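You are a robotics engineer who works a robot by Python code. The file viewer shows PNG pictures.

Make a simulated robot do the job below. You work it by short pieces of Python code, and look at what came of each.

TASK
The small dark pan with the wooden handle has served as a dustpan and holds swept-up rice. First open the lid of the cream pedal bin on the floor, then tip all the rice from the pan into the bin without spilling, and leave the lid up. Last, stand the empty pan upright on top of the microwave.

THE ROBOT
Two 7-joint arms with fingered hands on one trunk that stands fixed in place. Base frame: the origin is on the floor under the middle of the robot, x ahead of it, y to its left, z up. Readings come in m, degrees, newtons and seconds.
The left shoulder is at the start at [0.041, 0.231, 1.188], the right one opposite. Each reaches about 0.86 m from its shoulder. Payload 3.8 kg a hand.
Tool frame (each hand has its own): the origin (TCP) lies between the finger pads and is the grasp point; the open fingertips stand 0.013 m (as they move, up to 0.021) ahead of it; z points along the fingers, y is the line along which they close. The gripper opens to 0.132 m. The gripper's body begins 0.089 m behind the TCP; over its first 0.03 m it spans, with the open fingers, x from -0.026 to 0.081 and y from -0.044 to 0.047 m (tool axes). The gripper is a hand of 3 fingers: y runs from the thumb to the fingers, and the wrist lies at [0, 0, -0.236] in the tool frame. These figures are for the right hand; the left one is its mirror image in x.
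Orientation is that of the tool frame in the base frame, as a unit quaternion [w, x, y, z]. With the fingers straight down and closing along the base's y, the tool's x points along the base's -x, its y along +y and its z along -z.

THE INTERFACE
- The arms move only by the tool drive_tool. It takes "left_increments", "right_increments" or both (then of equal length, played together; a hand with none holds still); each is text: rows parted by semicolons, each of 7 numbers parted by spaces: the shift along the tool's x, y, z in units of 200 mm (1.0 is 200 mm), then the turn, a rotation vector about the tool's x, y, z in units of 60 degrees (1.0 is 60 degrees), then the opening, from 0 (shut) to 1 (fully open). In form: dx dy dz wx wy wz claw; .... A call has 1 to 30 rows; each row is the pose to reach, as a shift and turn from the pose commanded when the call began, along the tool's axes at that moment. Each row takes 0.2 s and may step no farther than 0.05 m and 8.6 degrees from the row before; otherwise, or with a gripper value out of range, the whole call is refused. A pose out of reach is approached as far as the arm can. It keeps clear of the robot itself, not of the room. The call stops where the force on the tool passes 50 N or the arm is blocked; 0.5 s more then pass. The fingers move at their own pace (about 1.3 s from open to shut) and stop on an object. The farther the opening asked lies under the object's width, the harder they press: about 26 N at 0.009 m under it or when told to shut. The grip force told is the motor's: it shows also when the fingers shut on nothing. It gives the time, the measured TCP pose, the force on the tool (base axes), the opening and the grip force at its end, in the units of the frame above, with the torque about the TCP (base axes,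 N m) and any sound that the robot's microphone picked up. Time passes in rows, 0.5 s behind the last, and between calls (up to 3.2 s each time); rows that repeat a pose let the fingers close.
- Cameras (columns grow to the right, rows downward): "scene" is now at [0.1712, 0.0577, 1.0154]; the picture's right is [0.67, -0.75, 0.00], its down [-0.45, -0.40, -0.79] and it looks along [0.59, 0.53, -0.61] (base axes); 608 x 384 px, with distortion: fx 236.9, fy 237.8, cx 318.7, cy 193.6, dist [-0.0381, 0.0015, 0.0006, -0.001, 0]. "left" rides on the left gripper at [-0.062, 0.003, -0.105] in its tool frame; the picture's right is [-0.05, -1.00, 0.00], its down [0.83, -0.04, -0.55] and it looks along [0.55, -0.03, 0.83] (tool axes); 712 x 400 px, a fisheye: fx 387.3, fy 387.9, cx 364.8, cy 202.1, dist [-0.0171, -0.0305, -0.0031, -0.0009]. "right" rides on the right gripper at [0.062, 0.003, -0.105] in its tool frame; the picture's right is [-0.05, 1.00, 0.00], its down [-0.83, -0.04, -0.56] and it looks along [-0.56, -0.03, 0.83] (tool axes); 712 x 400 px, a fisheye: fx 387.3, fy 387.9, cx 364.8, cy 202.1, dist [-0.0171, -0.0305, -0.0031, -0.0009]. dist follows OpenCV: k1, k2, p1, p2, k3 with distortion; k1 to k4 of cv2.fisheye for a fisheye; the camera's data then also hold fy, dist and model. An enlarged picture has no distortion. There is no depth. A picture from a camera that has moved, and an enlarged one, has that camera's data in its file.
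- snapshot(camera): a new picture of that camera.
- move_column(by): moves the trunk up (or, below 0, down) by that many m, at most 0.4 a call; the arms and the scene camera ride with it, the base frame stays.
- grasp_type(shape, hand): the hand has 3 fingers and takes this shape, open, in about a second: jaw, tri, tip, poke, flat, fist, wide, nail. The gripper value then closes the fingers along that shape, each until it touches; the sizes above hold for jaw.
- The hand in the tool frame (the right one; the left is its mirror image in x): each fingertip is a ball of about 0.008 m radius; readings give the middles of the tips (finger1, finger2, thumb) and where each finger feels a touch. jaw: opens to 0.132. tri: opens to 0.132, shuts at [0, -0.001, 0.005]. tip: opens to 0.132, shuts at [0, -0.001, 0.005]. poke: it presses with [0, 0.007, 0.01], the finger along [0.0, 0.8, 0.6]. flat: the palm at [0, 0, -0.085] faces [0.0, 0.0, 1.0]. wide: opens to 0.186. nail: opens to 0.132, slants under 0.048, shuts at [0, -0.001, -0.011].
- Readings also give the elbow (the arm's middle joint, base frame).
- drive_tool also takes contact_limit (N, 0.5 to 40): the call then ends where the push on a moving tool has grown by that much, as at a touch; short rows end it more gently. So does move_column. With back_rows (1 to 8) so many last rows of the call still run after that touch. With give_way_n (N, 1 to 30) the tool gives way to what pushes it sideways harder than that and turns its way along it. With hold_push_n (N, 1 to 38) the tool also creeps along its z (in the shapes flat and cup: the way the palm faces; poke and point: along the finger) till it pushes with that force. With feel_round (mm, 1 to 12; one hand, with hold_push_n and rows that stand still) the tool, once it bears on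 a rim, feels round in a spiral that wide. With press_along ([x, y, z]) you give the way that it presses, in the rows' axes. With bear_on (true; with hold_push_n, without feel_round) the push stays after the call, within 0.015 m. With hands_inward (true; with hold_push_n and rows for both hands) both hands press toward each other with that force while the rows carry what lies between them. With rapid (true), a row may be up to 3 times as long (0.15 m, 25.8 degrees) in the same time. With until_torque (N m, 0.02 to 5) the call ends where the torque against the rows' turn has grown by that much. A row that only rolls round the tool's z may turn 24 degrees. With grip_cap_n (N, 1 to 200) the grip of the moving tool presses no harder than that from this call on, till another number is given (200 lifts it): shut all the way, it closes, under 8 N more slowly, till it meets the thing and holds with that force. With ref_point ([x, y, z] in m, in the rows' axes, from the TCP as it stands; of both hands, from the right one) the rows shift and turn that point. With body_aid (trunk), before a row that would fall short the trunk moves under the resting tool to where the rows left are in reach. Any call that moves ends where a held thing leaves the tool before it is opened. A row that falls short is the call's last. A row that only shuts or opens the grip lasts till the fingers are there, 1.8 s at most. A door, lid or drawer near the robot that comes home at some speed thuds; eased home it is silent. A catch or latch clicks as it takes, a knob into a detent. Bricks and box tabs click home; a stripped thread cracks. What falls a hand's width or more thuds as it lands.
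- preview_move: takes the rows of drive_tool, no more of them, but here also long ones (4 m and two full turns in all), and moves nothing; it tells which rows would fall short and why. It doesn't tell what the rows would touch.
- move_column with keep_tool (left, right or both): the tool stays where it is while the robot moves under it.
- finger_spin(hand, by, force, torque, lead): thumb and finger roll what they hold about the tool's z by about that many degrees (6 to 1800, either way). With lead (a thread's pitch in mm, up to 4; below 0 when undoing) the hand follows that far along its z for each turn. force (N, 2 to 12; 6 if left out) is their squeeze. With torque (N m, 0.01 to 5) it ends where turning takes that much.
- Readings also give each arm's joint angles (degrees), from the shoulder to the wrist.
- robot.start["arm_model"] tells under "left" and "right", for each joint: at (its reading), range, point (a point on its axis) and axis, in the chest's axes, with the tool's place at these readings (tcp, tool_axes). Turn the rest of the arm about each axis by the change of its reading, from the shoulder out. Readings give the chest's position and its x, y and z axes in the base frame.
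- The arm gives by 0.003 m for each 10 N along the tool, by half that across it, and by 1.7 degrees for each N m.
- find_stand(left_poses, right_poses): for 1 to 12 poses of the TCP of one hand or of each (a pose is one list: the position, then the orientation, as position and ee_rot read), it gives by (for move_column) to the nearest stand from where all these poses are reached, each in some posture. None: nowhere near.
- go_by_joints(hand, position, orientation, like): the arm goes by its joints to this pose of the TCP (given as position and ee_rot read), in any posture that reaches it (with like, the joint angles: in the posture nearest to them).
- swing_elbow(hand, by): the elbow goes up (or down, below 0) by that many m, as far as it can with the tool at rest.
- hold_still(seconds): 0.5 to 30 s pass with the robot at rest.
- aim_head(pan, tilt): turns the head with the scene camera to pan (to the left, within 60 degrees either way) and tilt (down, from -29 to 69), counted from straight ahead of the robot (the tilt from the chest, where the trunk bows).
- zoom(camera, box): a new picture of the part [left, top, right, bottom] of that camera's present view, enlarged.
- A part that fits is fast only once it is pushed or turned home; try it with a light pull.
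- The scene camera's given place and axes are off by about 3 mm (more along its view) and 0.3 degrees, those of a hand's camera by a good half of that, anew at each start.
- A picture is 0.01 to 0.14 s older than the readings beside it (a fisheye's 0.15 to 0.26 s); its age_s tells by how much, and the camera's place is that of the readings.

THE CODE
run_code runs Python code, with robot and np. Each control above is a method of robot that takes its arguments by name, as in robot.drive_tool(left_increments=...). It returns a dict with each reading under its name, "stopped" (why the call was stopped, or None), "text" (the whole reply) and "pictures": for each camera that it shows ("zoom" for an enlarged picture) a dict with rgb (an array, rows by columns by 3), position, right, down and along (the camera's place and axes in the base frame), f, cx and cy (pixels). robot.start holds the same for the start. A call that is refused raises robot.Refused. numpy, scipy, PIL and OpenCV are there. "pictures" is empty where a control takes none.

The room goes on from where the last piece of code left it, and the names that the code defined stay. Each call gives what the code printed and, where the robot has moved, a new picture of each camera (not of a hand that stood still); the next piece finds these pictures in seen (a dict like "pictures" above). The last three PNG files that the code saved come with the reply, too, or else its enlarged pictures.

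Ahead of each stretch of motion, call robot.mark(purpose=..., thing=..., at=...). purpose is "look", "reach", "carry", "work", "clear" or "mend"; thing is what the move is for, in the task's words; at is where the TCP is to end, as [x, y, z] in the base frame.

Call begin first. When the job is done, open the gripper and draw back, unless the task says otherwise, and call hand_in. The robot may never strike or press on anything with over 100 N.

Request:
begin()

```text
The code runs in /workdir/runs/start0.
time_s: 0.0
left_position: [0.382, 0.3089, 1.3167]
left_ee_rot: [0.0, 0.0, 1.0, 0.0]
left_ft_force: [0.1, -0.7, -0.1]
left_ft_torque: [0.02, 0.02, 0.0]
left_grip_width: 0.132
left_finger_force: 0.1
left_shape: jaw
left_fingertips: [[-0.0117, 0.0736, 0.005], [0.0121, 0.0738, 0.0047], [-0.0003, -0.0745, 0.0043]]
left_joint angles: [166.3, 78.3, -115.4, 82.0, -48.3, 115.2, -55.6]
left_elbow: [0.1547, 0.4388, 1.4078]
right_position: [0.3039, -0.0337, 1.3168]
right_ee_rot: [0.0, 0.0, 1.0, 0.001]
right_ft_force: [-0.2, -0.2, 0.1]
right_ft_torque: [0.01, 0.0, -0.01]
right_grip_width: 0.1318
right_finger_force: 0.0
right_shape: jaw
right_fingertips: [[0.0112, 0.0744, 0.0048], [-0.0118, 0.0738, 0.0043], [0.0002, -0.0752, 0.0044]]
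right_joint angles: [144.0, 47.4, -62.9, 86.6, 134.8, -115.2, -2.1]
right_elbow: [0.2718, -0.2928, 1.4113]
trunk travel left (down, up): [-0.452, 0.03]
chest position: [0.0064, 0.0, 1.1563]
chest axes: [[0.9674, 0.0, -0.2534], [0.0, 1.0, 0.0], [0.2534, 0.0, 0.9674]]
head pan, tilt: [41.7, 37.4]
at 0 s; pictures: scene, right, left
```

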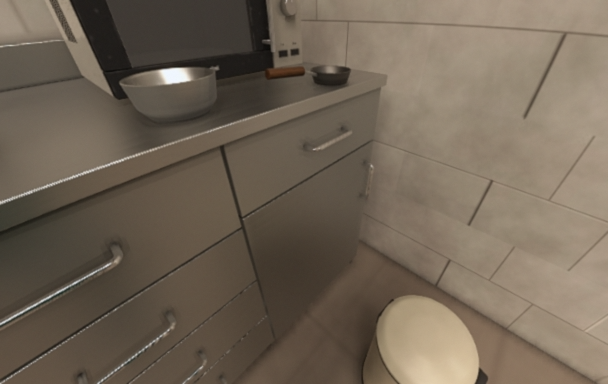

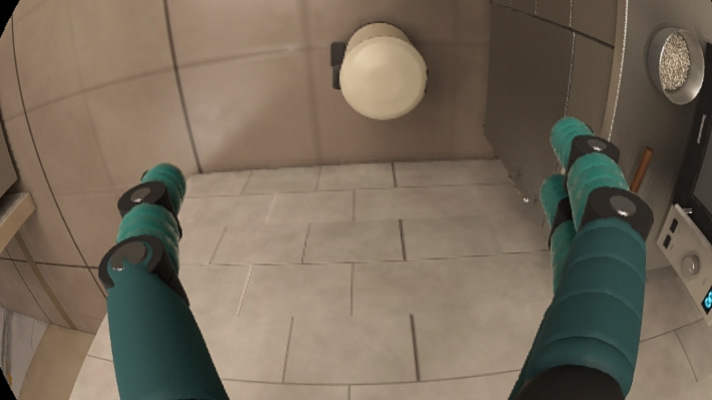

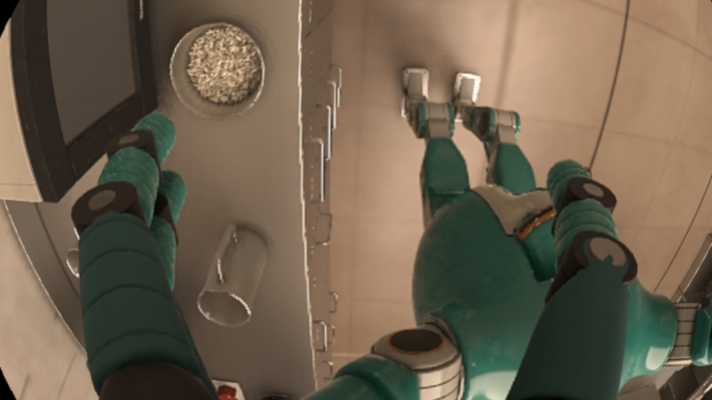

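```python
import json
from PIL import Image
s=robot.start
for k,v in s.items():
    if k=='pictures':
        for c,p in v.items():
            print(c,{kk:(vv if kk!='rgb' else vv.shape) for kk,vv in p.items()})
    else: print(k,v)
z1=robot.zoom(camera='scene',box=[250,40,370,116])
z2=robot.zoom(camera='scene',box=[340,270,520,384])
z3=robot.zoom(camera='right',box=[300,10,480,130])
print(z1['text'])
```

```text
stopped None
text time_s: 0.0
left_position: [0.382, 0.3089, 1.3167]
left_ee_rot: [0.0, 0.0, 1.0, 0.0]
left_ft_force: [0.1, -0.7, -0.1]
left_ft_torque: [0.02, 0.02, 0.0]
left_grip_width: 0.132
left_finger_force: 0.1
left_shape: jaw
left_fingertips: [[-0.0117, 0.0736, 0.005], [0.0121, 0.0738, 0.0047], [-0.0003, -0.0745, 0.0043]]
left_joint angles: [166.3, 78.3, -115.4, 82.0, -48.3, 115.2, -55.6]
left_elbow: [0.1547, 0.4388, 1.4078]
right_position: [0.3039, -0.0337, 1.3168]
right_ee_rot: [0.0, 0.0, 1.0, 0.001]
right_ft_force: [-0.2, -0.2, 0.1]
right_ft_torque: [0.01, 0.0, -0.01]
right_grip_width: 0.1318
right_finger_force: 0.0
right_shape: jaw
right_fingertips: [[0.0112, 0.0744, 0.0048], [-0.0118, 0.0738, 0.0043], [0.0002, -0.0752, 0.0044]]
right_joint angles: [144.0, 47.4, -62.9, 86.6, 134.8, -115.2, -2.1]
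right_elbow: [0.2718, -0.2928, 1.4113]
trunk travel left (down, up): [-0.452, 0.03]
chest position: [0.0064, 0.0, 1.1563]
chest axes: [[0.9674, 0.0, -0.2534], [0.0, 1.0, 0.0], [0.2534, 0.0, 0.9674]]
head pan, tilt: [41.7, 37.4]
time_s 0.0
left_position [0.382, 0.3089, 1.3167]
left_ee_rot [0.0, 0.0, 1.0, 0.0]
left_ft_force [0.1, -0.7, -0.1]
left_ft_torque [0.02, 0.02, 0.0]
left_grip_width 0.132
left_finger_force 0.1
left_shape jaw
left_fingertips [[-0.0117, 0.0736, 0.005], [0.0121, 0.0738, 0.0047], [-0.0003, -0.0745, 0.0043]]
left_joint angles [166.3, 78.3, -115.4, 82.0, -48.3, 115.2, -55.6]
left_elbow [0.1547, 0.4388, 1.4078]
right_position [0.3039, -0.0337, 1.3168]
right_ee_rot [0.0, 0.0, 1.0, 0.001]
right_ft_force [-0.2, -0.2, 0.1]
right_ft_torque [0.01, 0.0, -0.01]
right_grip_width 0.1318
right_finger_force 0.0
right_shape jaw
right_fingertips [[0.0112, 0.0744, 0.0048], [-0.0118, 0.0738, 0.0043], [0.0002, -0.0752, 0.0044]]
right_joint angles [144.0, 47.4, -62.9, 86.6, 134.8, -115.2, -2.1]
right_elbow [0.2718, -0.2928, 1.4113]
trunk travel left (down, up) [-0.452, 0.03]
chest position [0.0064, 0.0, 1.1563]
chest axes [[0.9674, 0.0, -0.2534], [0.0, 1.0, 0.0], [0.2534, 0.0, 0.9674]]
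head pan, tilt [41.7, 37.4]
scene {'position': array([0.1712, 0.0577, 1.0154]), 'right': array([ 0.665 , -0.7468,  0.    ]), 'down': array([-0.4535, -0.4039, -0.7945]), 'along': array([ 0.5933,  0.5283, -0.6073]), 'f': 236.9, 'cx': 318.7, 'cy': 193.6, 'fy': 237.8, 'dist': array([-0.0381,  0.0015,  0.0006, -0.001 ,  0.    ]), 'model': 'radial', 'age_s': 0.026, 'rgb': (384, 608, 3)}
right {'position': array([ 0.2401, -0.0305,  1.4222]), 'right': array([0.0537, 0.9985, 0.0021]), 'down': array([ 0.8304, -0.0458,  0.5553]), 'along': array([ 0.5546, -0.0281, -0.8317]), 'f': 387.3, 'cx': 364.8, 'cy': 202.1, 'fy': 387.9, 'dist': array([-0.0171, -0.0305, -0.0031, -0.0009]), 'model': 'fisheye', 'age_s': 0.206, 'rgb': (400, 712, 3)}
left {'position': array([0.4461, 0.3116, 1.4213]), 'right': array([ 5.280e-02, -9.986e-01,  1.000e-04]), 'down': array([-0.8304, -0.0438,  0.5555]), 'along': array([-0.5546, -0.0294, -0.8316]), 'f': 387.3, 'cx': 364.8, 'cy': 202.1, 'fy': 387.9, 'dist': array([-0.0171, -0.0305, -0.0031, -0.0009]), 'model': 'fisheye', 'age_s': 0.191, 'rgb': (400, 712, 3)}
arm_model {'left': {'at': [166.26, 78.26, -115.4, 82.0, -48.33, 115.16, -55.6], 'range': [[-66.0, 170.0], [-23.0, 147.0], [-147.0, 147.0], [2.0, 144.0], [-164.0, 164.0], [-115.0, 115.0], [-172.0, 172.0]], 'point': [[0.02, 0.1739, 0.0], [0.0248, 0.231, 0.0384], [0.036, 0.2985, 0.1068], [0.0798, 0.4377, 0.2815], [0.1392, 0.4119, 0.3574], [0.2635, 0.3085, 0.479], [0.2775, 0.3085, 0.4258]], 'axis': [[0.0, -0.9553, -0.2955], [-0.9714, -0.0702, 0.227], [-0.1149, -0.6973, -0.7075], [0.7883, 0.3694, -0.4921], [-0.6146, 0.5113, -0.6008], [0.5463, 0.8252, 0.1434], [-0.2538, -0.0001, 0.9672]], 'slides': [False, False, False, False, False, False, False], 'tcp': [0.3235, 0.3085, 0.2503], 'tool_axes': [[-0.9672, -0.0003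, -0.2538], [-0.0003, 1.0, 0.0], [0.2538, 0.0001, -0.9672]]}, 'right': {'at': [144.02, 47.35, -62.89, 86.65, 134.8, -115.17, -2.07], 'range': [[-66.0, 170.0], [-23.0, 147.0], [-147.0, 147.0], [2.0, 144.0], [-164.0, 164.0], [-115.0, 115.0], [-172.0, 172.0]], 'point': [[0.02, -0.1739, 0.0], [0.032, -0.232, 0.0353], [0.0811, -0.2584, 0.1143], [0.1926, -0.2929, 0.3097], [0.2005, -0.2165, 0.3733], [0.1851, -0.0336, 0.4585], [0.1991, -0.0335, 0.4053]], 'axis': [[0.0, -0.9553, 0.2955], [0.8092, -0.1736, -0.5612], [0.5079, -0.2733, 0.8169], [-0.8549, -0.2766, 0.439], [-0.0761, 0.9038, 0.4212], [0.9666, -0.0369, 0.2538], [0.254, 0.0017, -0.9672]], 'slides': [False, False, False, False, False, False, False], 'tcp': [0.2452, -0.0332, 0.2299], 'tool_axes': [[-0.9672, 0.0007, -0.254], [0.0003, 1.0, 0.0018], [0.254, 0.0017, -0.9672]]}}
4.89 times; it has an f, cx and cy of its own
at 0 s; pictures: 002_zoom.png, 003_zoom.png, 004_zoom.png
```

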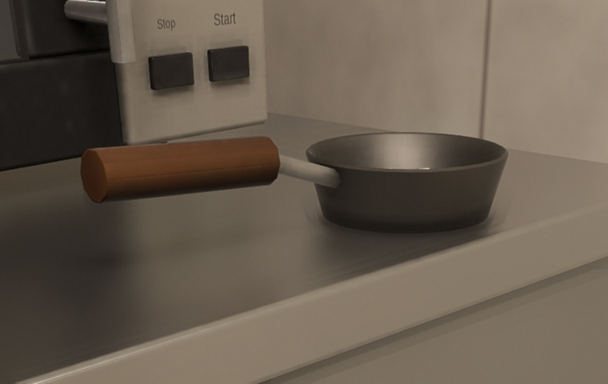

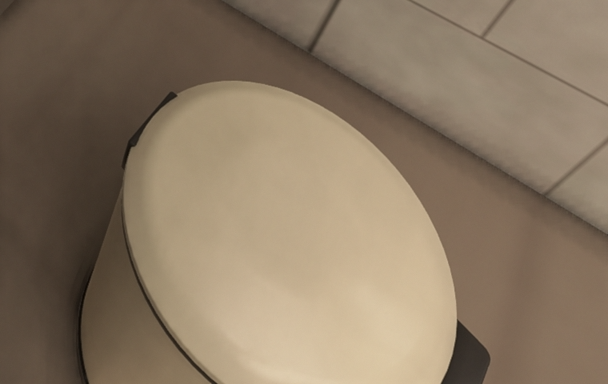

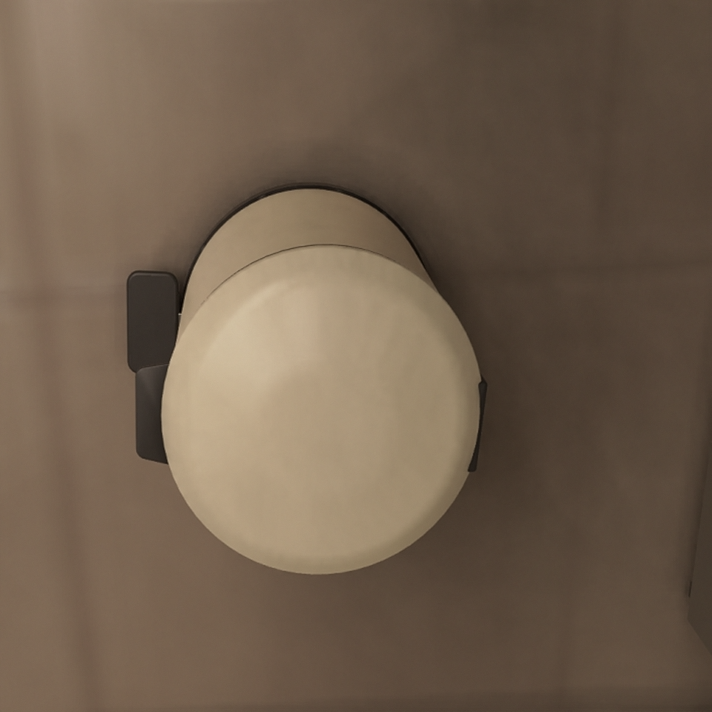

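```python
import cv2, numpy as np
from scipy.spatial.transform import Rotation as Rot
np.set_printoptions(precision=4,suppress=True)
def ray(p,u,v):
    f=p['f'];fy=p.get('fy',f);K=np.array([[f,0,p['cx']],[0,fy,p['cy']],[0,0,1.]])
    pt=np.array([[[u,v]]],float)
    m=p.get('model')
    if m=='fisheye':
        x,y=cv2.fisheye.undistortPoints(pt,K,np.array(p['dist'],float))[0,0]
    elif m=='radial':
        x,y=cv2.undistortPoints(pt,K,np.array(p['dist'],float))[0,0]
    else: x,y=(u-p['cx'])/f,(v-p['cy'])/fy
    d=np.array(p['along'])+x*np.array(p['right'])+y*np.array(p['down'])
    return np.array(p['position'],float),d/np.linalg.norm(d)
def proj(p,X):
    X=np.atleast_2d(np.array(X,float))-np.array(p['position'])
    c=np.stack([X@np.array(p['right']),X@np.array(p['down']),X@np.array(p['along'])],1)
    f=p['f'];fy=p.get('fy',f);K=np.array([[f,0,p['cx']],[0,fy,p['cy']],[0,0,1.]])
    m=p.get('model')
    if m=='fisheye':
        return cv2.fisheye.projectPoints(c[None],np.zeros(3),np.zeros(3),K,np.array(p['dist'],float))[0][0]
    if m=='radial':
        return cv2.projectPoints(c,np.zeros(3),np.zeros(3),K,np.array(p['dist'],float))[0][:,0]
    return np.stack([f*c[:,0]/c[:,2]+p['cx'],fy*c[:,1]/c[:,2]+p['cy']],1)
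def onz(p,u,v,z):
    o,d=ray(p,u,v);return o+d*(z-o[2])/d[2]
def tri(*obs):
    A=np.zeros((3,3));b=np.zeros(3);rs=[]
    for p,u,v in obs:
        o,d=ray(p,u,v);M=np.eye(3)-np.outer(d,d);A+=M;b+=M@o;rs.append((o,M))
    X=np.linalg.solve(A,b)
    return X,[round(float(np.linalg.norm(M@(X-o))),4) for o,M in rs]
P0=robot.start['pictures']
Zpan=z1['pictures']['zoom'];Zbin=z2['pictures']['zoom'];ZbinR=z3['pictures']['zoom']
print({k:v for k,v in ZbinR.items() if k!='rgb'})
z4=robot.zoom(camera='right',box=[590,100,712,320])
z5=robot.zoom(camera='right',box=[580,0,712,130])
z6=robot.zoom(camera='scene',box=[20,0,400,140])
```

```text
{'position': array([ 0.2401, -0.0305,  1.4222]), 'right': array([0.0537, 0.9985, 0.0021]), 'down': array([ 0.8304, -0.0458,  0.5553]), 'along': array([ 0.5546, -0.0281, -0.8317]), 'f': 1355.2, 'cx': 251.7, 'cy': 866.9, 'age_s': 0.206}
at 0 s; pictures: 005_zoom.png, 006_zoom.png, 007_zoom.png
```

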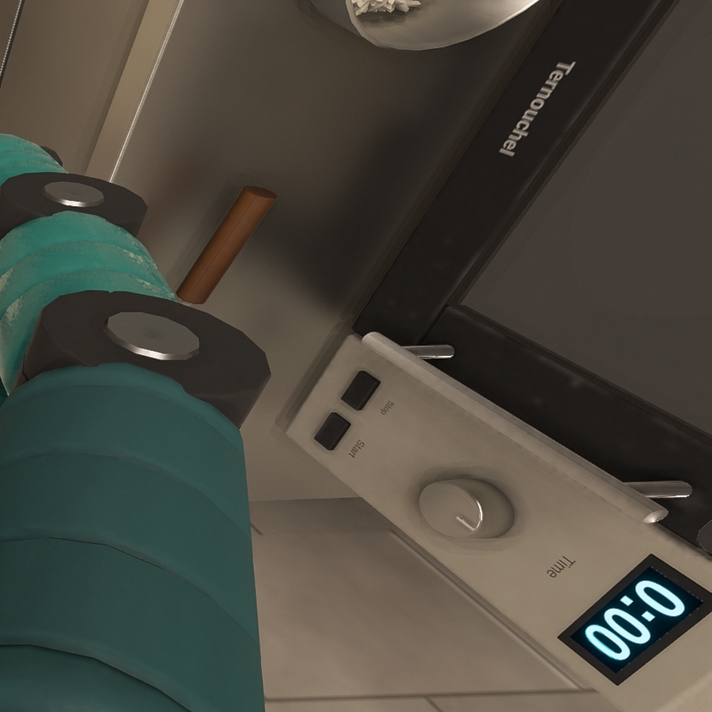

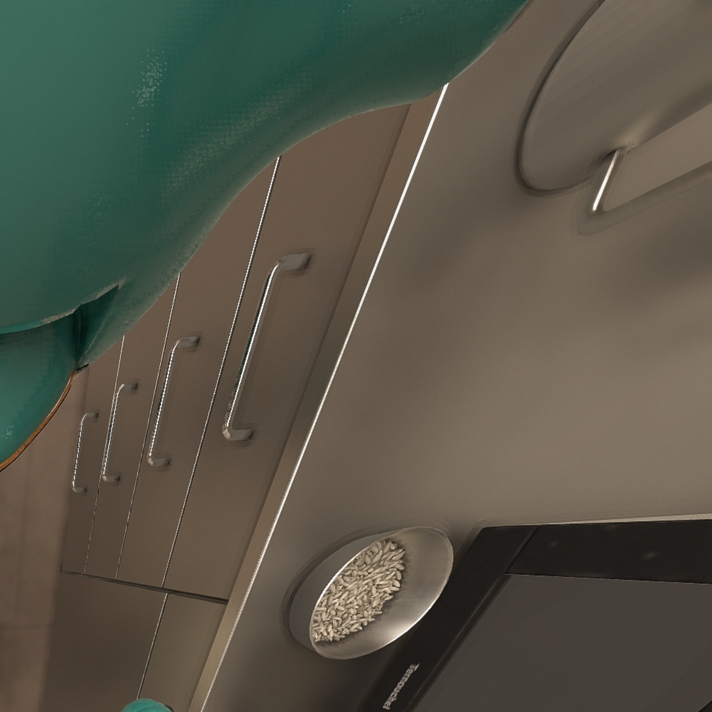

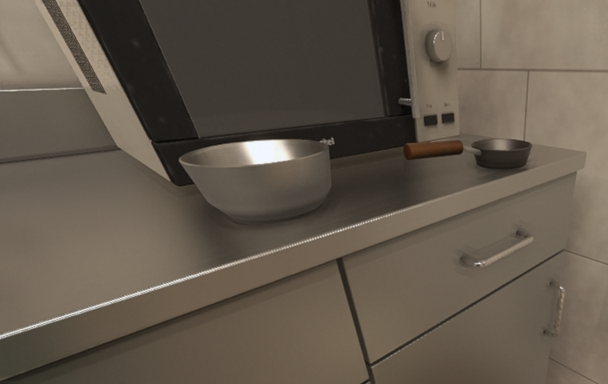

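```python
Z4=z4['pictures']['zoom'];Z5=z5['pictures']['zoom'];Z6=z6['pictures']['zoom']
print('handle end',tri((Zpan,94,175),(Z4,260,192)))
print('handle neck',tri((Zpan,274,160),(Z4,190,298)))
print('stop btn',tri((Zpan,172,72),(Z4,360,390)))
print('start btn',tri((Zpan,230,63),(Z4,331,431)))
print('mw corner br',tri((Zpan,267,124),(Z4,287,432)))
print('mw bl',tri((Z6,176,186),(Z5,484,527)))
print('hinge far',tri((Zbin,176,93),(ZbinR,476,470)))
print('hinge near',tri((Zbin,124,167),(ZbinR,487,381)))
print('tab far',tri((Zbin,489,355),(ZbinR,138,457)))
print('drawer corner',tri((P0['scene'],222,147),(Z5,228,601)))
print('floor/wall', onz(P0['scene'],360,240,0),onz(P0['scene'],600,383,0),onz(P0['right'],190,174,0),onz(P0['right'],495,159,0))
print('bowl',tri((P0['scene'],168,77),(P0['left'],218,67),(P0['right'],678,66)))
for q in [[0.75,0.3,1.0],[0.7,0.1,0.5]]:
    print(robot.find_stand(left_poses=[q+[0,0,1,0]]))
```

```text
handle end (array([0.488 , 0.4712, 0.9203]), [0.003, 0.003])
handle neck (array([0.5791, 0.4625, 0.9152]), [0.0014, 0.0014])
stop btn (array([0.6667, 0.6257, 0.9288]), [0.0029, 0.0029])
start btn (array([0.71  , 0.6241, 0.9296]), [0.003, 0.003])
mw corner br (array([0.7434, 0.6307, 0.8942]), [0.0019, 0.0019])
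mw bl (array([0.2558, 0.6273, 0.896 ]), [0.003, 0.003])
hinge far (array([0.5838, 0.1309, 0.3555]), [0.0001, 0.0001])
hinge near (array([0.5377, 0.1469, 0.2667]), [0.0039, 0.0039])
tab far (array([ 0.5648, -0.1366,  0.3371]), [0.0004, 0.0004])
drawer corner (array([0.3268, 0.3981, 0.8464]), [0.003, 0.003])
floor/wall [0.9978 0.482  0.    ] [ 1.0038 -0.5642  0.    ] [ 0.992  -0.8619  0.    ] [0.9974 0.4915 0.    ]
bowl (array([0.3209, 0.5   , 0.9337]), [0.0101, 0.0058, 0.0074])
{'stopped': None, 'text': 'by: None', 'by': None, 'pictures': {}}
{'stopped': None, 'text': 'by: -0.4', 'by': -0.4, 'pictures': {}}
at 0 s; pictures: scene
```

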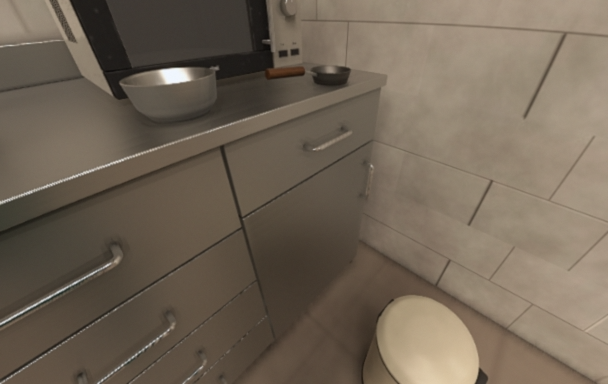

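```python
robot.mark(purpose='look',thing='cream pedal bin',at=[0.304,-0.034,1.317])
r=robot.aim_head(pan=0,tilt=50)
print(r['text'])
S1=robot.snapshot(camera='scene')['pictures']['scene']
print({k:v for k,v in S1.items() if k!='rgb'})
c=proj(S1,[0.54,0,0.25])[0];print(c)
zz=robot.zoom(camera='scene',box=[int(c[0]-85),int(c[1]-70),int(c[0]+85),int(c[1]+70)])
Zb2=zz['pictures']['zoom']
```

```text
time_s: 1.5
left_position: [0.382, 0.3089, 1.3167]
left_ee_rot: [0.0, 0.0, 1.0, 0.0]
left_ft_force: [-0.3, -0.1, -0.5]
left_ft_torque: [-0.01, 0.01, 0.01]
left_grip_width: 0.132
left_finger_force: 0.0
left_shape: jaw
left_fingertips: [[-0.0117, 0.0736, 0.005], [0.0121, 0.0738, 0.0047], [-0.0003, -0.0745, 0.0043]]
left_joint angles: [166.3, 78.3, -115.4, 82.0, -48.3, 115.2, -55.6]
left_elbow: [0.1547, 0.4388, 1.4078]
right_position: [0.3039, -0.0337, 1.3168]
right_ee_rot: [0.0, 0.0, 1.0, 0.001]
right_ft_force: [0.4, -0.3, 0.4]
right_ft_torque: [0.02, 0.02, -0.02]
right_grip_width: 0.1318
right_finger_force: 0.0
right_shape: jaw
right_fingertips: [[0.0112, 0.0744, 0.0048], [-0.0118, 0.0738, 0.0043], [0.0002, -0.0752, 0.0044]]
right_joint angles: [144.0, 47.4, -62.9, 86.6, 134.8, -115.2, -2.1]
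right_elbow: [0.2718, -0.2928, 1.4113]
trunk travel left (down, up): [-0.452, 0.03]
chest position: [0.0064, 0.0, 1.1563]
chest axes: [[0.9674, 0.0, -0.2534], [0.0, 1.0, 0.0], [0.2534, 0.0, 0.9674]]
head pan, tilt: [0.0, 50.0]
{'position': array([ 0.1834, -0.    ,  0.9973]), 'right': array([-0.0007, -1.    ,  0.    ]), 'down': array([-0.7659,  0.0005, -0.6429]), 'along': array([ 0.6429, -0.0004, -0.7659]), 'f': 236.9, 'cx': 318.7, 'cy': 193.6, 'fy': 237.8, 'dist': array([-0.0381,  0.0015,  0.0006, -0.001 ,  0.    ]), 'model': 'radial', 'age_s': 0.053}
[318.6105 254.9738]
at 1 s; pictures: scene, 013_zoom.png
```

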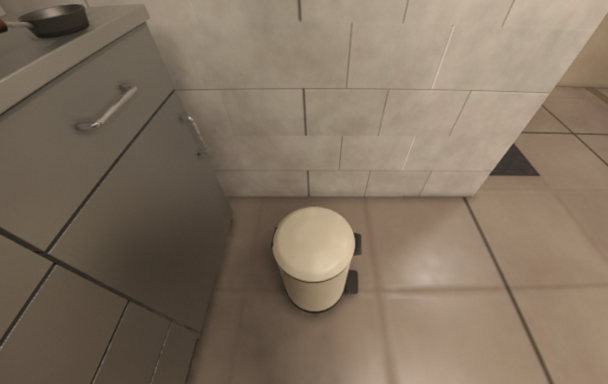

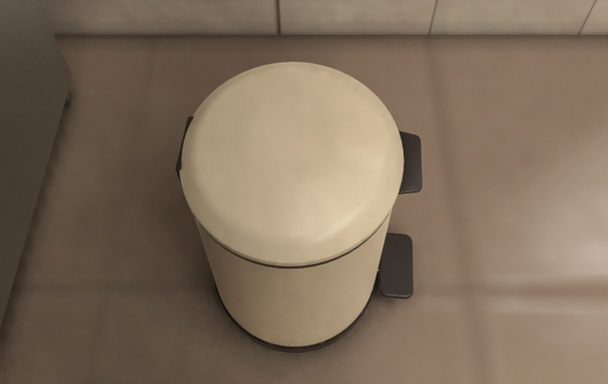

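```python
za=robot.zoom(camera='scene',box=[330,220,390,305])['pictures']['zoom']
zb=robot.zoom(camera='right',box=[320,30,380,100])['pictures']['zoom']
zc=robot.zoom(camera='right',box=[390,45,450,105])['pictures']['zoom']
print(tri((Zb2,421,136),(ZbinR,137,457),(Zbin,489,355)))
print(tri((Zb2,422,191),(ZbinR,137,370)))
print('pedal',tri((Zb2,412,236),(ZbinR,129,368)),tri((Zb2,412,296),(ZbinR,128,273)))
print('hinge',tri((Zb2,190,117),(ZbinR,476,470),(Zbin,176,93)),tri((Zb2,176,169),(ZbinR,487,381)))
```

```text
(array([ 0.5638, -0.1357,  0.342 ]), [0.0022, 0.0016, 0.0015])
(array([ 0.4968, -0.1293,  0.3421]), [0.0012, 0.0012])
pedal (array([ 0.5647, -0.1638,  0.0466]), [0.0018, 0.0018]) (array([ 0.4812, -0.1569,  0.032 ]), [0.0021, 0.0021])
hinge (array([0.5824, 0.1317, 0.358 ]), [0.0021, 0.0011, 0.0011]) (array([0.5129, 0.1378, 0.3643]), [0.0023, 0.0023])
at 1 s; pictures: 015_zoom.png, 016_zoom.png, 017_zoom.png
```

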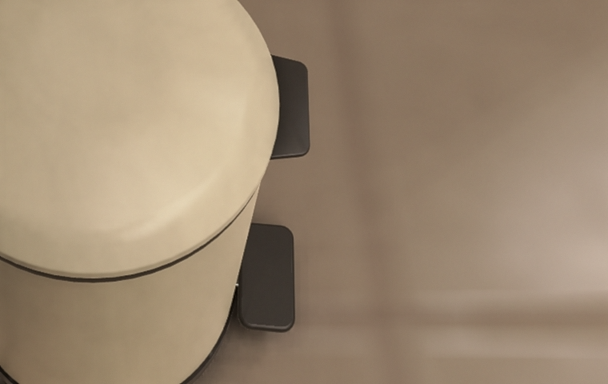

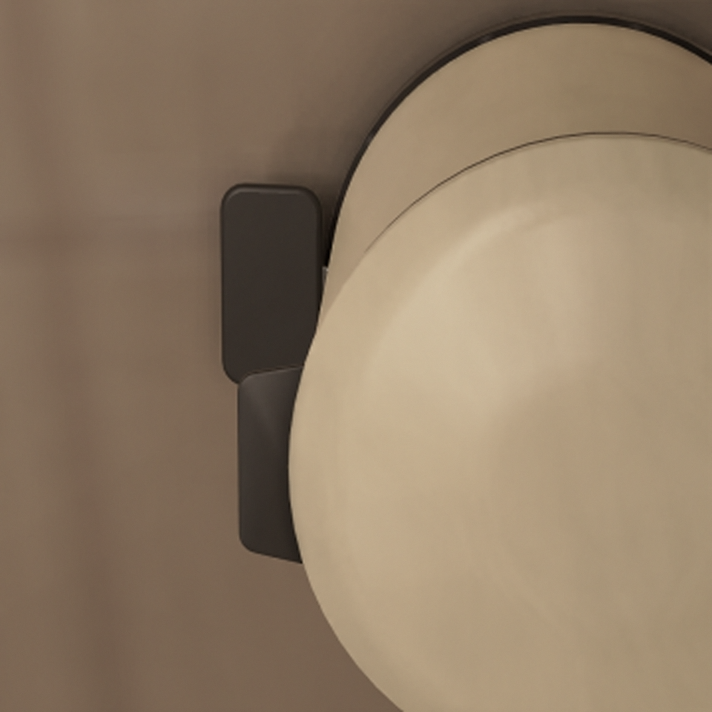

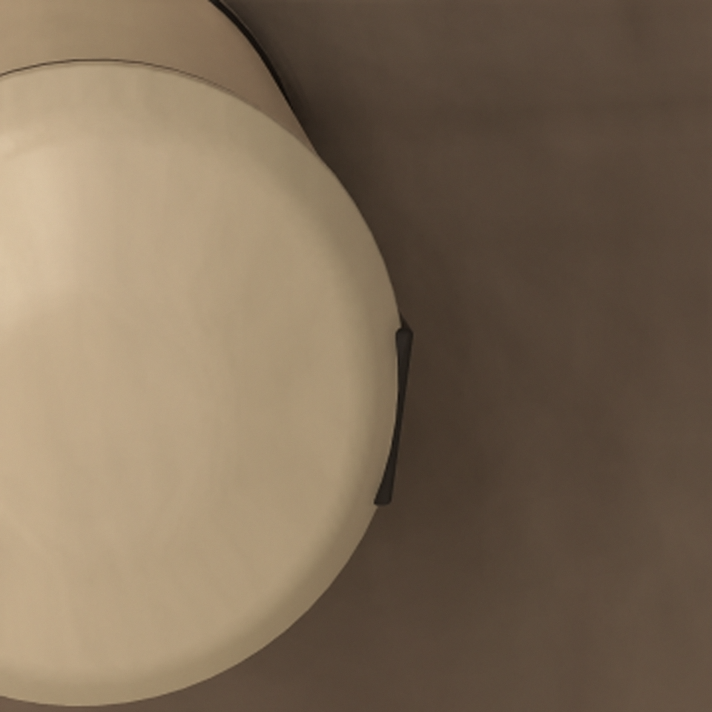

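```python
from scipy.optimize import least_squares
def fitcircle(obs,x0,fixz=None):
    def res(x):
        out=[]
        z=x[2] if fixz is None else fixz
        for p,pts in obs:
            for u,v in pts:
                X=onz(p,u,v,z);out.append(np.hypot(X[0]-x[0],X[1]-x[1])-x[3])
        return out
    r=least_squares(res,x0);return r.x,np.round(r.fun,4)
obs=[(ZbinR,[(328,245),(240,268),(162,415),(200,520),(320,574),(420,540),(480,415),(430,287)]),
     (Zb2,[(182,160),(292,62),(403,160),(292,265),(230,248),(360,243),(225,85),(360,85)]),
     (Zbin,[(230,81),(123,200),(160,325),(457,310),(400,175),(320,108)])]
print(fitcircle(obs,[0.54,0.01,0.35,0.12]))
obs=[(ZbinR,[(308,184),(230,208),(184,280),(400,220)]),(Zb2,[(295,352),(240,331),(350,330),(220,300)])]
print(fitcircle(obs,[0.54,0.01,0.0,0.12]))
print(fitcircle(obs,[0.54,0.01,0.0,0.12],fixz=0.0))
for a,b in [((308,68),(242,545)),((309,149),(241,380)),((272,55),(302,563)),((271,159),(302,367))]:
    print(tri((za,*a),(zb,*b)))
for zt in (0.345,0.35,0.355):
    print(zt,[onz(za,*a,zt) for a in [(308,64),(309,154),(272,55),(271,159)]],[onz(zb,*a,zt) for a in [(240,550),(239,377),(302,563),(302,367)]])
```

```text
(array([0.542 , 0.0127, 0.344 , 0.1267]), array([ 0.0001,  0.0025,  0.0007,  0.0008, -0.0003,  0.    , -0.0051,
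       -0.0029,  0.0001,  0.0036, -0.003 , -0.0006, -0.0003, -0.0021,
        0.0015, -0.0023,  0.0012,  0.0008,  0.0056,  0.0006, -0.    ,
       -0.001 ]))
(array([0.5444, 0.0123, 0.0038, 0.1294]), array([-0.0016,  0.0025,  0.0003, -0.0003,  0.0006,  0.0015, -0.0024,
       -0.0006]))
(array([0.5455, 0.0124, 0.5532, 0.1298]), array([-0.0014,  0.0026,  0.0003, -0.0002,  0.0004,  0.0014, -0.0025,
       -0.0006]))
(array([ 0.5616, -0.1355,  0.343 ]), [0.001, 0.001])
(array([ 0.4951, -0.1278,  0.3529]), [0.0018, 0.0018])
(array([ 0.5687, -0.1108,  0.3486]), [0.0016, 0.0016])
(array([ 0.4947, -0.1045,  0.3389]), [0.0019, 0.0019])
0.345 [array([ 0.564 , -0.1345,  0.345 ]), array([ 0.496 , -0.1272,  0.345 ]), array([ 0.5713, -0.1099,  0.345 ]), array([ 0.4925, -0.1017,  0.345 ])] [array([ 0.5626, -0.1373,  0.345 ]), array([ 0.4951, -0.1308,  0.345 ]), array([ 0.5693, -0.1126,  0.345 ]), array([ 0.4927, -0.1059,  0.345 ])]
0.35 [array([ 0.5611, -0.1335,  0.35  ]), array([ 0.4936, -0.1262,  0.35  ]), array([ 0.5683, -0.109 ,  0.35  ]), array([ 0.4901, -0.101 ,  0.35  ])] [array([ 0.5611, -0.1368,  0.35  ]), array([ 0.4939, -0.1304,  0.35  ]), array([ 0.5677, -0.1122,  0.35  ]), array([ 0.4915, -0.1055,  0.35  ])]
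0.355 [array([ 0.5582, -0.1324,  0.355 ]), array([ 0.4912, -0.1253,  0.355 ]), array([ 0.5654, -0.1082,  0.355 ]), array([ 0.4878, -0.1002,  0.355 ])] [array([ 0.5596, -0.1363,  0.355 ]), array([ 0.4927, -0.1299,  0.355 ]), array([ 0.5662, -0.1119,  0.355 ]), array([ 0.4903, -0.1052,  0.355 ])]
at 1 s; pictures: none, as the robot has not moved
```

```python
robot.mark(purpose='look',thing='small dark pan and top of the microwave',at=[0.382,0.309,1.317])
r=robot.aim_head(pan=52,tilt=2)
S2=robot.snapshot(camera='scene')['pictures']['scene']
print({k:v for k,v in S2.items() if k!='rgb'})
c=proj(S2,[0.6,0.46,0.91])[0];print(c)
Zp2=robot.zoom(camera='scene',box=[int(c[0]-55),int(c[1]-35),int(c[0]+55),int(c[1]+35)])['pictures']['zoom']
ZL=robot.zoom(camera='left',box=[0,0,330,400])['pictures']['zoom']
```

```text
{'position': array([0.1697, 0.0652, 1.0719]), 'right': array([ 0.7172, -0.6969,  0.    ]), 'down': array([-0.0252, -0.026 , -0.9993]), 'along': array([ 0.6965,  0.7167, -0.0362]), 'f': 236.9, 'cx': 318.7, 'cy': 193.6, 'fy': 237.8, 'dist': array([-0.0381,  0.0015,  0.0006, -0.001 ,  0.    ]), 'model': 'radial', 'age_s': 0.051}
[332.132  250.3313]
at 3 s; pictures: scene, 020_zoom.png, 021_zoom.png
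```

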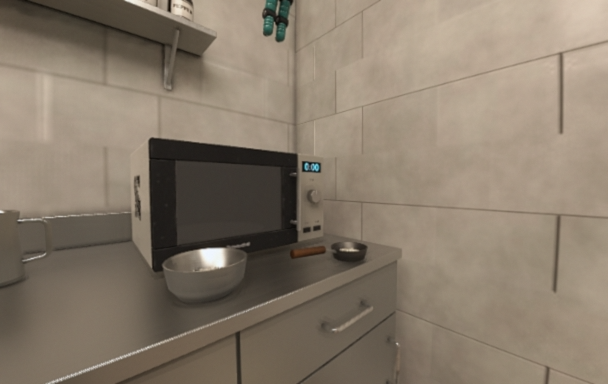

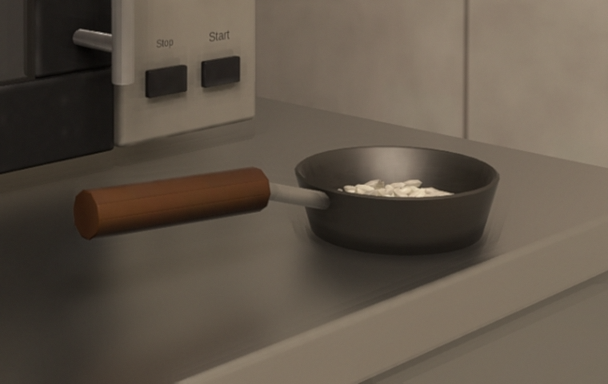

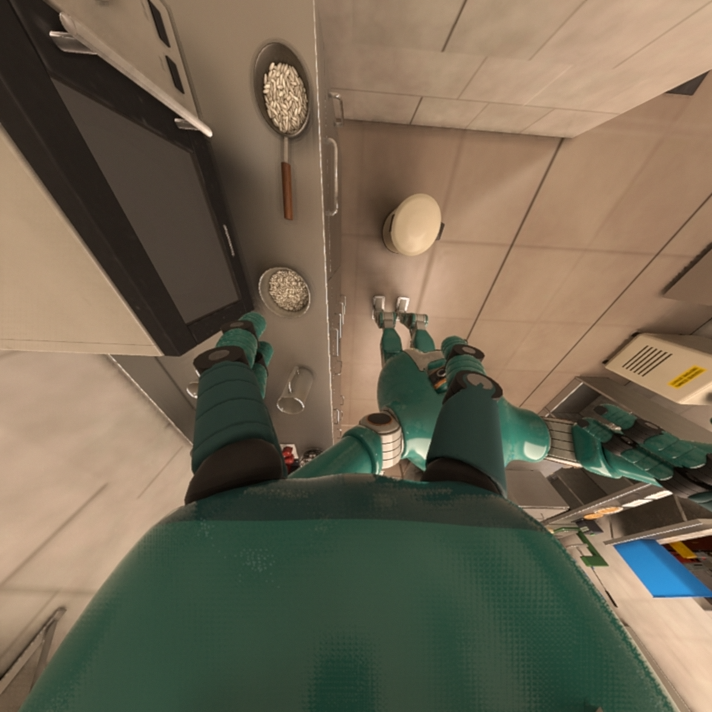

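```python
print({k:v for k,v in ZL.items() if k!='rgb'})
im=Image.fromarray(ZL['rgb']).crop((220,20,360,240)).resize((700,1100),Image.LANCZOS);im.save('a.png')
Zm=robot.zoom(camera='scene',box=[110,110,350,290])['pictures']['zoom']
Image.fromarray(Zm['rgb']).save('b.png')
print('handle end',tri((Zpan,94,175),(Z4,260,192),(Zp2,86,214),(ZL,288,219)))
print('handle neck',tri((Zpan,274,160),(Z4,190,298),(Zp2,264,189),(ZL,286,163)))
print('stem/pan',tri((Zpan,337,178),(Zp2,327,201),(ZL,286,137)))
obs=[(Zp2,[(296,170),(397,147),(499,177),(400,198),(340,192),(460,193),(340,152),(460,154)]),
     (Zpan,[(306,151),(405,132),(508,151),(410,171),(350,167),(470,166)]),
     (ZL,[(277,42),(286,137),(254,80),(309,100)])]
print(fitcircle(obs,[0.68,0.45,0.915,0.055]))
```

```text
{'position': array([0.4461, 0.3116, 1.4213]), 'right': array([ 0.0528, -0.9986,  0.0001]), 'down': array([-0.8304, -0.0438,  0.5555]), 'along': array([-0.5546, -0.0294, -0.8316]), 'f': 166.0, 'cx': 355.9, 'cy': 355.9, 'age_s': 0.183}
handle end (array([0.488 , 0.473 , 0.9199]), [0.0021, 0.004, 0.0022, 0.0003])
handle neck (array([0.5791, 0.4632, 0.9149]), [0.001, 0.0019, 0.0011, 0.0001])
stem/pan (array([0.6175, 0.4608, 0.9028]), [0.0005, 0.0005, 0.0006])
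(array([0.6641, 0.4567, 0.9093, 0.0488]), array([ 0.0008, -0.0016,  0.    ,  0.0005,  0.0014, -0.0017, -0.0049,
       -0.0004,  0.001 ,  0.0036,  0.0003,  0.001 ,  0.0006, -0.0018,
        0.0027, -0.0004, -0.0005, -0.0007]))
at 3 s; pictures: a.png, b.png
```

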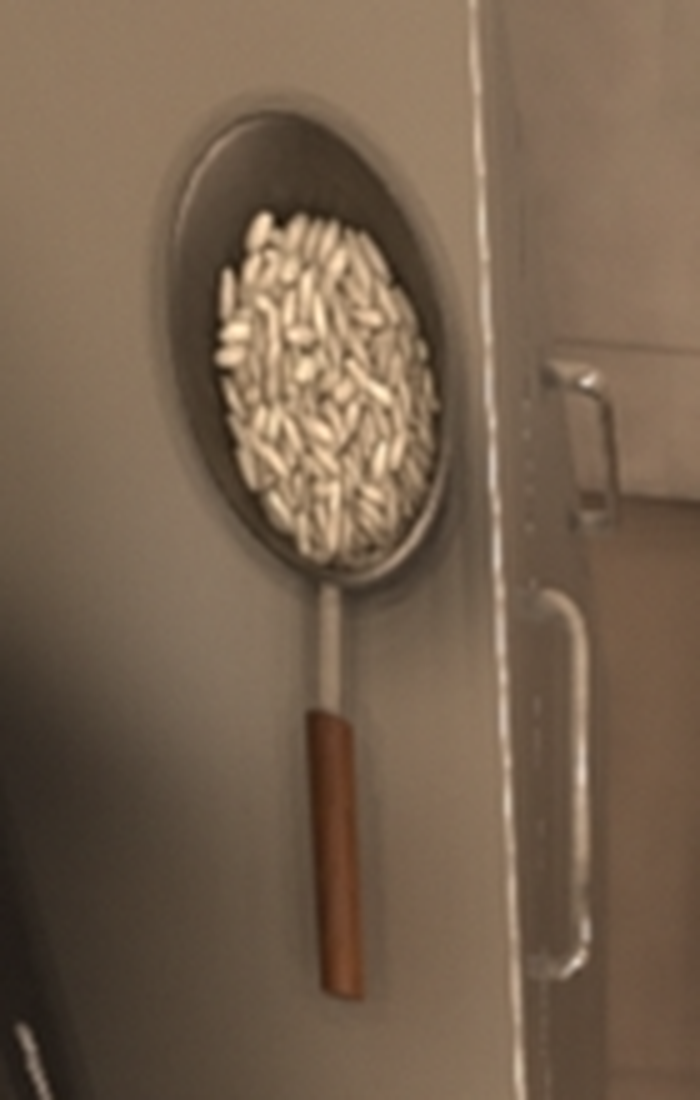

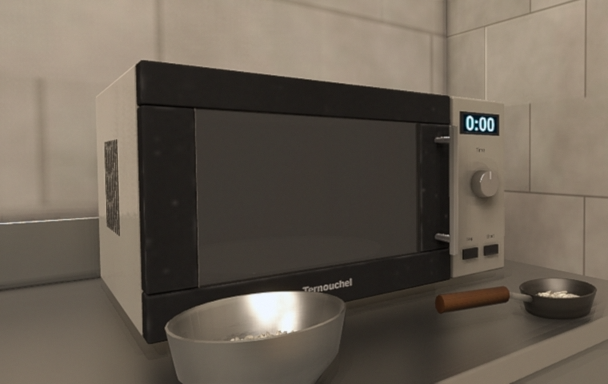

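```python
print('mw top left',tri((Zm,140,60),(ZL,180,356),(P0['left'],52,202)))
def ony(p,u,v,y):
    o,d=ray(p,u,v);return o+d*(y-o[1])/d[1]
def onx(p,u,v,x):
    o,d=ray(p,u,v);return o+d*(x-o[0])/d[0]
print([ony(Zm,*a,0.627) for a in [(140,60),(504,104),(450,96),(147,343),(504,266)]])
print('back top left',onx(Zm,96,96,0.256),onx(Zm,100,277,0.256))
print('counter corner',tri((S2,401,250),(S1,146,5),(P0['scene'],387,75)))
print('counter edge', [onz(ZL,*a,0.88) for a in [(316,60),(322,200),(328,330)]],[onz(S2,*a,0.88) for a in [(143,370),(300,292)]],[onz(P0['scene'],*a,0.88) for a in [(0,202),(200,131)]])
print('pan bottom front',[ (z,onz(Zp2,400,254,z),onz(Zpan,405,233,z)) for z in (0.875,0.88,0.885)])
print('handle dia',49/Zp2['f']*np.dot(np.array([0.5,0.47,0.92])-Zp2['position'],Zp2['along']))
print('mw handle',tri((Zp2,123,84),(ZL,211,134),(Z4,368,340)))
print('shelf',ony(S2,217,34,0.85),ony(S2,202,55,1.0), ony(S2,168,90,1.0))
def Q(R):
    q=Rot.from_matrix(R).as_quat();return [float(q[3]),float(q[0]),float(q[1]),float(q[2])]
def M(q): return Rot.from_quat([q[1],q[2],q[3],q[0]]).as_matrix()
def rx(a):return Rot.from_euler('x',a,degrees=True).as_matrix()
def ry(a):return Rot.from_euler('y',a,degrees=True).as_matrix()
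def rz(a):return Rot.from_euler('z',a,degrees=True).as_matrix()
D=M([0,0,1,0])
def pose(p,R):return [float(x) for x in p]+Q(R)
for th in (0,20,30,45,60,75):
    Rg=rz(-6)@ry(-th)@D
    print(th,robot.find_stand(left_poses=[pose([0.555,0.466,0.916],Rg)])['by'],
      [robot.find_stand(left_poses=[pose(np.array([0.43,0.73,1.21]),rz(yaw)@ry(-th)@D)])['by'] for yaw in (0,30,60)],
      [robot.find_stand(left_poses=[pose([0.43,0.0,0.45],rz(-20)@rx(roll)@ry(-th)@D)])['by'] for roll in (-130,-90,-45,0,45,90,130)])
```

```text
mw top left (array([0.2567, 0.6339, 1.1658]), [0.0023, 0.0039, 0.0038])
[array([0.2538, 0.627 , 1.166 ]), array([0.7371, 0.627 , 1.1638]), array([0.625 , 0.627 , 1.1665]), array([0.2535, 0.627 , 0.8982]), array([0.7374, 0.627 , 0.8993])]
back top left [0.256  1.0113 1.1689] [0.256  1.0284 0.8925]
counter corner (array([0.85  , 0.3998, 0.8763]), [0.0034, 0.0029, 0.0023])
counter edge [array([0.7173, 0.3974, 0.88  ]), array([0.5319, 0.3979, 0.88  ]), array([0.1903, 0.3972, 0.88  ])] [array([0.199 , 0.3583, 0.88  ]), array([0.4367, 0.3882, 0.88  ])] [array([0.0895, 0.3964, 0.88  ]), array([0.3004, 0.4049, 0.88  ])]
pan bottom front [(0.875, array([0.6476, 0.4418, 0.875 ]), array([0.6526, 0.4475, 0.875 ])), (0.88, array([0.6355, 0.4322, 0.88  ]), array([0.6355, 0.4336, 0.88  ])), (0.885, array([0.6234, 0.4227, 0.885 ]), array([0.6183, 0.4198, 0.885 ]))]
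handle dia 0.019964324608587818
mw handle (array([0.6027, 0.5866, 0.942 ]), [0.0037, 0.0015, 0.0047])
shelf [0.4703 0.85   1.5634] [0.4723 1.     1.5552] [0.3608 1.     1.3959]
0 -0.1 [None, None, None] [-0.4, -0.4, -0.3, -0.2, -0.4, None, None]
20 0.0 [None, None, None] [-0.4, -0.4, -0.2, -0.2, -0.4, None, None]
30 0.0 [None, 0.0, 0.0] [-0.4, -0.3, -0.2, -0.2, -0.4, -0.3, None]
45 0.0 [0.0, 0.0, 0.0] [-0.4, -0.3, -0.2, -0.2, -0.3, -0.3, None]
60 0.0 [0.0, 0.0, 0.0] [-0.4, -0.3, -0.2, -0.2, -0.3, -0.3, None]
75 0.0 [0.0, 0.0, 0.0] [-0.3, -0.3, -0.3, -0.2, -0.3, -0.2, None]
at 3 s; pictures: scene
```

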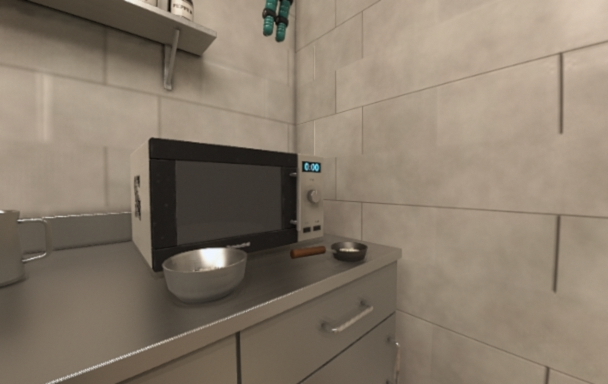

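```python
AM=robot.start['arm_model']
def fk(side,q,chest=None):
    m=AM[side];R=np.eye(3);t=np.zeros(3);pts=[];axs=[]
    for i in range(7):
        p=np.array(m['point'][i]);a=np.array(m['axis'][i]);a=a/np.linalg.norm(a)
        pts.append(R@p+t);axs.append(R@a)
        Ri=Rot.from_rotvec(a*np.radians(q[i]-m['at'][i])).as_matrix()
        t=R@(p-Ri@p)+t;R=R@Ri
    T=R@np.array(m['tcp'])+t;Rt=R@np.array(m['tool_axes']).T
    cp,cR=chest if chest is not None else CH
    return cR@T+cp,cR@Rt,np.array(pts)@cR.T+cp,np.array(axs)@cR.T
def chest_of(r): return np.array(r['chest position']),np.array(r['chest axes']).T
CH=chest_of(robot.start)
for sd in ('left','right'):
    o=fk(sd,AM[sd]['at']);print(o[0],o[1],o[2])
def ik(side,q0,p,R,chest=None,it=30,null=0.0,qref=None):
    q=np.array(q0,float);rg=np.array(AM[side]['range'])
    for k in range(it):
        T,Rt,pts,axs=fk(side,q,chest)
        e=np.r_[p-T,0.3*Rot.from_matrix(R@Rt.T).as_rotvec()]
        J=np.vstack([np.cross(axs,T-pts).T,0.3*axs.T])
        if np.linalg.norm(e)<2e-4 and k>2:break
        w=np.ones(7)
        for rep in range(3):
            Jw=J*w
            Ji=Jw.T@np.linalg.inv(Jw@Jw.T+1e-4*np.eye(6))
            dq=w*(Ji@e)
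            if null and k<3:
                mid=rg.mean(1) if qref is None else qref
                g=-((q-mid)/(rg[:,1]-rg[:,0])*2)**3
                dq+=w*((np.eye(7)-Ji@Jw)@g)*null
            qn=q+np.degrees(dq)
            bad=((qn<rg[:,0])&(dq<0)&(q<rg[:,0]+0.5))|((qn>rg[:,1])&(dq>0)&(q>rg[:,1]-0.5))
            if not bad.any():break
            w[bad]=0
        sc=min(1,15/max(1e-9,np.abs(qn-q).max()))
        q=np.clip(q+(qn-q)*sc,rg[:,0],rg[:,1])
    T,Rt,pts,axs=fk(side,q,chest)
    return q,np.linalg.norm(p-T),np.degrees(np.linalg.norm(Rot.from_matrix(R@Rt.T).as_rotvec())),pts
def rows_text(p0,R0,poses):
    out=[]
    for p,R,g in poses:
        d=R0.T@(np.array(p)-p0)/0.2;w=np.degrees(Rot.from_matrix(R0.T@R).as_rotvec())/60
        out.append(' '.join('%.5f'%x for x in list(d)+list(w))+' %.3f'%g)
    return '; '.join(out)
def slerp(Ra,Rb,t): return Ra@Rot.from_rotvec(t*Rot.from_matrix(Ra.T@Rb).as_rotvec()).as_matrix()
pL=np.array(robot.start['left_position']);RL=M(robot.start['left_ee_rot'])
for th in (30,45,55):
    Rg=rz(-6)@ry(-th)@D;pg=np.array([0.56,0.465,0.914]);pre=pg-0.09*Rg[:,2]
    q=np.array(AM['left']['at'])
    for t in np.linspace(0,1,16)[1:]:
        q,e,ea,pts=ik('left',q,pL+(pre-pL)*t,slerp(RL,Rg,t),null=0.1)
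    q,e,ea,pts=ik('left',q,pg,Rg,null=0.1)
    print(th,q.round(0),round(e,4),round(ea,2),pts[3],pts[5])
    print(robot.preview_move(left_increments=rows_text(pL,RL,[(pre,Rg,0.5),(pg,Rg,0.5)])))
```

```text
[0.3828 0.3085 1.3165] [[-1.     -0.0003  0.0004]
 [-0.0003  1.      0.0001]
 [-0.0004  0.0001 -1.    ]] [[0.0257 0.1739 1.1512]
 [0.0401 0.231  1.1872]
 [0.0683 0.2985 1.2505]
 [0.1549 0.4377 1.4084]
 [0.2316 0.4119 1.4668]
 [0.3827 0.3085 1.5529]
 [0.3828 0.3085 1.4979]]
[ 0.3019 -0.0332  1.3166] [[-1.      0.0007  0.0006]
 [ 0.0007  1.      0.0017]
 [-0.0006  0.0017 -1.    ]] [[ 0.0257 -0.1739  1.1512]
 [ 0.0463 -0.232   1.1823]
 [ 0.1138 -0.2584  1.2463]
 [ 0.2712 -0.2929  1.4071]
 [ 0.295  -0.2165  1.4666]
 [ 0.3016 -0.0336  1.5529]
 [ 0.3017 -0.0335  1.4979]]
30 [ 82.  95. -83.  95. -89.  41. -73.] 0.0 0.0 [0.1656 0.5352 1.216 ] [0.4424 0.4774 1.1188]
{'stopped': None, 'text': 'every row is in reach\nleft fingertips at the last pose, as now bent (base frame): [[0.582, 0.537, 0.916], [0.562, 0.539, 0.904], [0.556, 0.39, 0.911]]', 'every row is in reach': '', 'left fingertips at the last pose, as now bent (base frame)': [[0.582, 0.537, 0.916], [0.562, 0.539, 0.904], [0.556, 0.39, 0.911]], 'pictures': {}}
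45 [  78.  100.  -88.  104. -113.   20.  -51.] 0.0 0.01 [0.1367 0.5439 1.2212] [0.3938 0.4825 1.0812]
{'stopped': None, 'text': 'every row is in reach\nleft fingertips at the last pose, as now bent (base frame): [[0.581, 0.537, 0.92], [0.564, 0.539, 0.903], [0.557, 0.39, 0.912]]', 'every row is in reach': '', 'left fingertips at the last pose, as now bent (base frame)': [[0.581, 0.537, 0.92], [0.564, 0.539, 0.903], [0.557, 0.39, 0.912]], 'pictures': {}}
55 [  65.  101.  -80.  107. -164.   13.   -3.] 0.0 0.01 [0.124  0.5491 1.2113] [0.3674 0.4853 1.0497]
{'stopped': None, 'text': 'left hand would fall short: row 2 (row 2: joint 3, 5 at its end (1 is at the shoulder); short by 0.058 m and 0.0 degrees; another posture of the arm reaches the last pose; with body_aid the robot looks for a place from which the rows are in reach)\nleft fingertips at the last pose, as now bent (base frame): [[0.58, 0.537, 0.922], [0.567, 0.539, 0.902], [0.557, 0.39, 0.912]]', 'left hand would fall short': 'row 2 (row 2: joint 3, 5 at its end (1 is at the shoulder); short by 0.058 m and 0.0 degrees; another posture of the arm reaches the last pose; with body_aid the robot looks for a place from which the rows are in reach)', 'left fingertips at the last pose, as now bent (base frame)': [[0.58, 0.537, 0.922], [0.567, 0.539, 0.902], [0.557, 0.39, 0.912]], 'pictures': {}}
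at 3 s; pictures: scene
```

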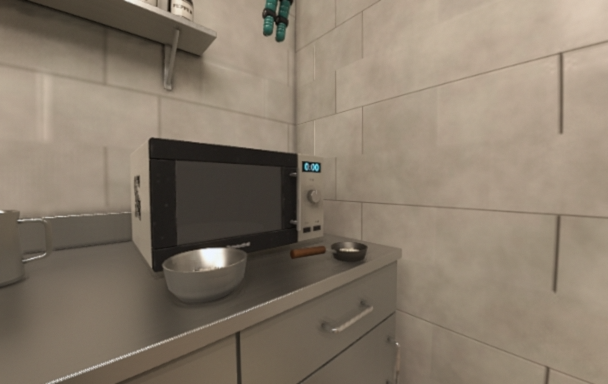

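```python
import time
t0=time.time()
def fs(**k): return robot.find_stand(**k)['by']
Rf=ry(-90)@D
for zt in (1.2,1.0,0.8,0.65,0.5,0.35):
    lo,hi=0.5,1.4;b=None
    for i in range(7):
        m=(lo+hi)/2;v=fs(right_poses=[pose([m,-0.231,zt],Rf)])
        if v is None:hi=m
        else:lo=m;b=v
    print(zt,round(lo,3),b)
print(time.time()-t0)
Hh=np.array([0.555,0.137,0.35]);B=rz(-5.6)
def lidpose(phi,alpha,yaw=0,rad=0.262,dz=-0.004):
    Rl=B@rx(-phi)
    return Hh+Rl@np.array([0,-rad,dz]), Rl@rx(-alpha)@rz(-yaw)@rx(90)@D
for al0,al1 in ((0,0),(20,-20),(35,-30)):
  for yaw in (0,30,60):
    ps=[pose(*lidpose(ph,al0+(al1-al0)*ph/105,yaw)) for ph in (0,35,70,105)]
    print(al0,al1,yaw,fs(right_poses=ps),[fs(right_poses=[p]) for p in (ps[0],ps[-1])])
print(time.time()-t0)
```

```text
1.2 0.901 -0.1
1.0 0.943 -0.3
0.8 0.992 -0.4
0.65 0.985 -0.4
0.5 0.936 -0.4
0.35 0.837 -0.4
4.3908867835998535
0 0 0 None [-0.4, None]
0 0 30 -0.4 [-0.4, -0.4]
0 0 60 -0.4 [-0.4, -0.4]
20 -20 0 -0.4 [-0.4, -0.4]
20 -20 30 -0.4 [-0.4, -0.4]
20 -20 60 -0.4 [-0.4, -0.4]
35 -30 0 -0.4 [-0.4, -0.4]
35 -30 30 -0.3 [-0.3, -0.3]
35 -30 60 -0.3 [-0.3, -0.3]
7.45635986328125
at 3 s; pictures: scene
```

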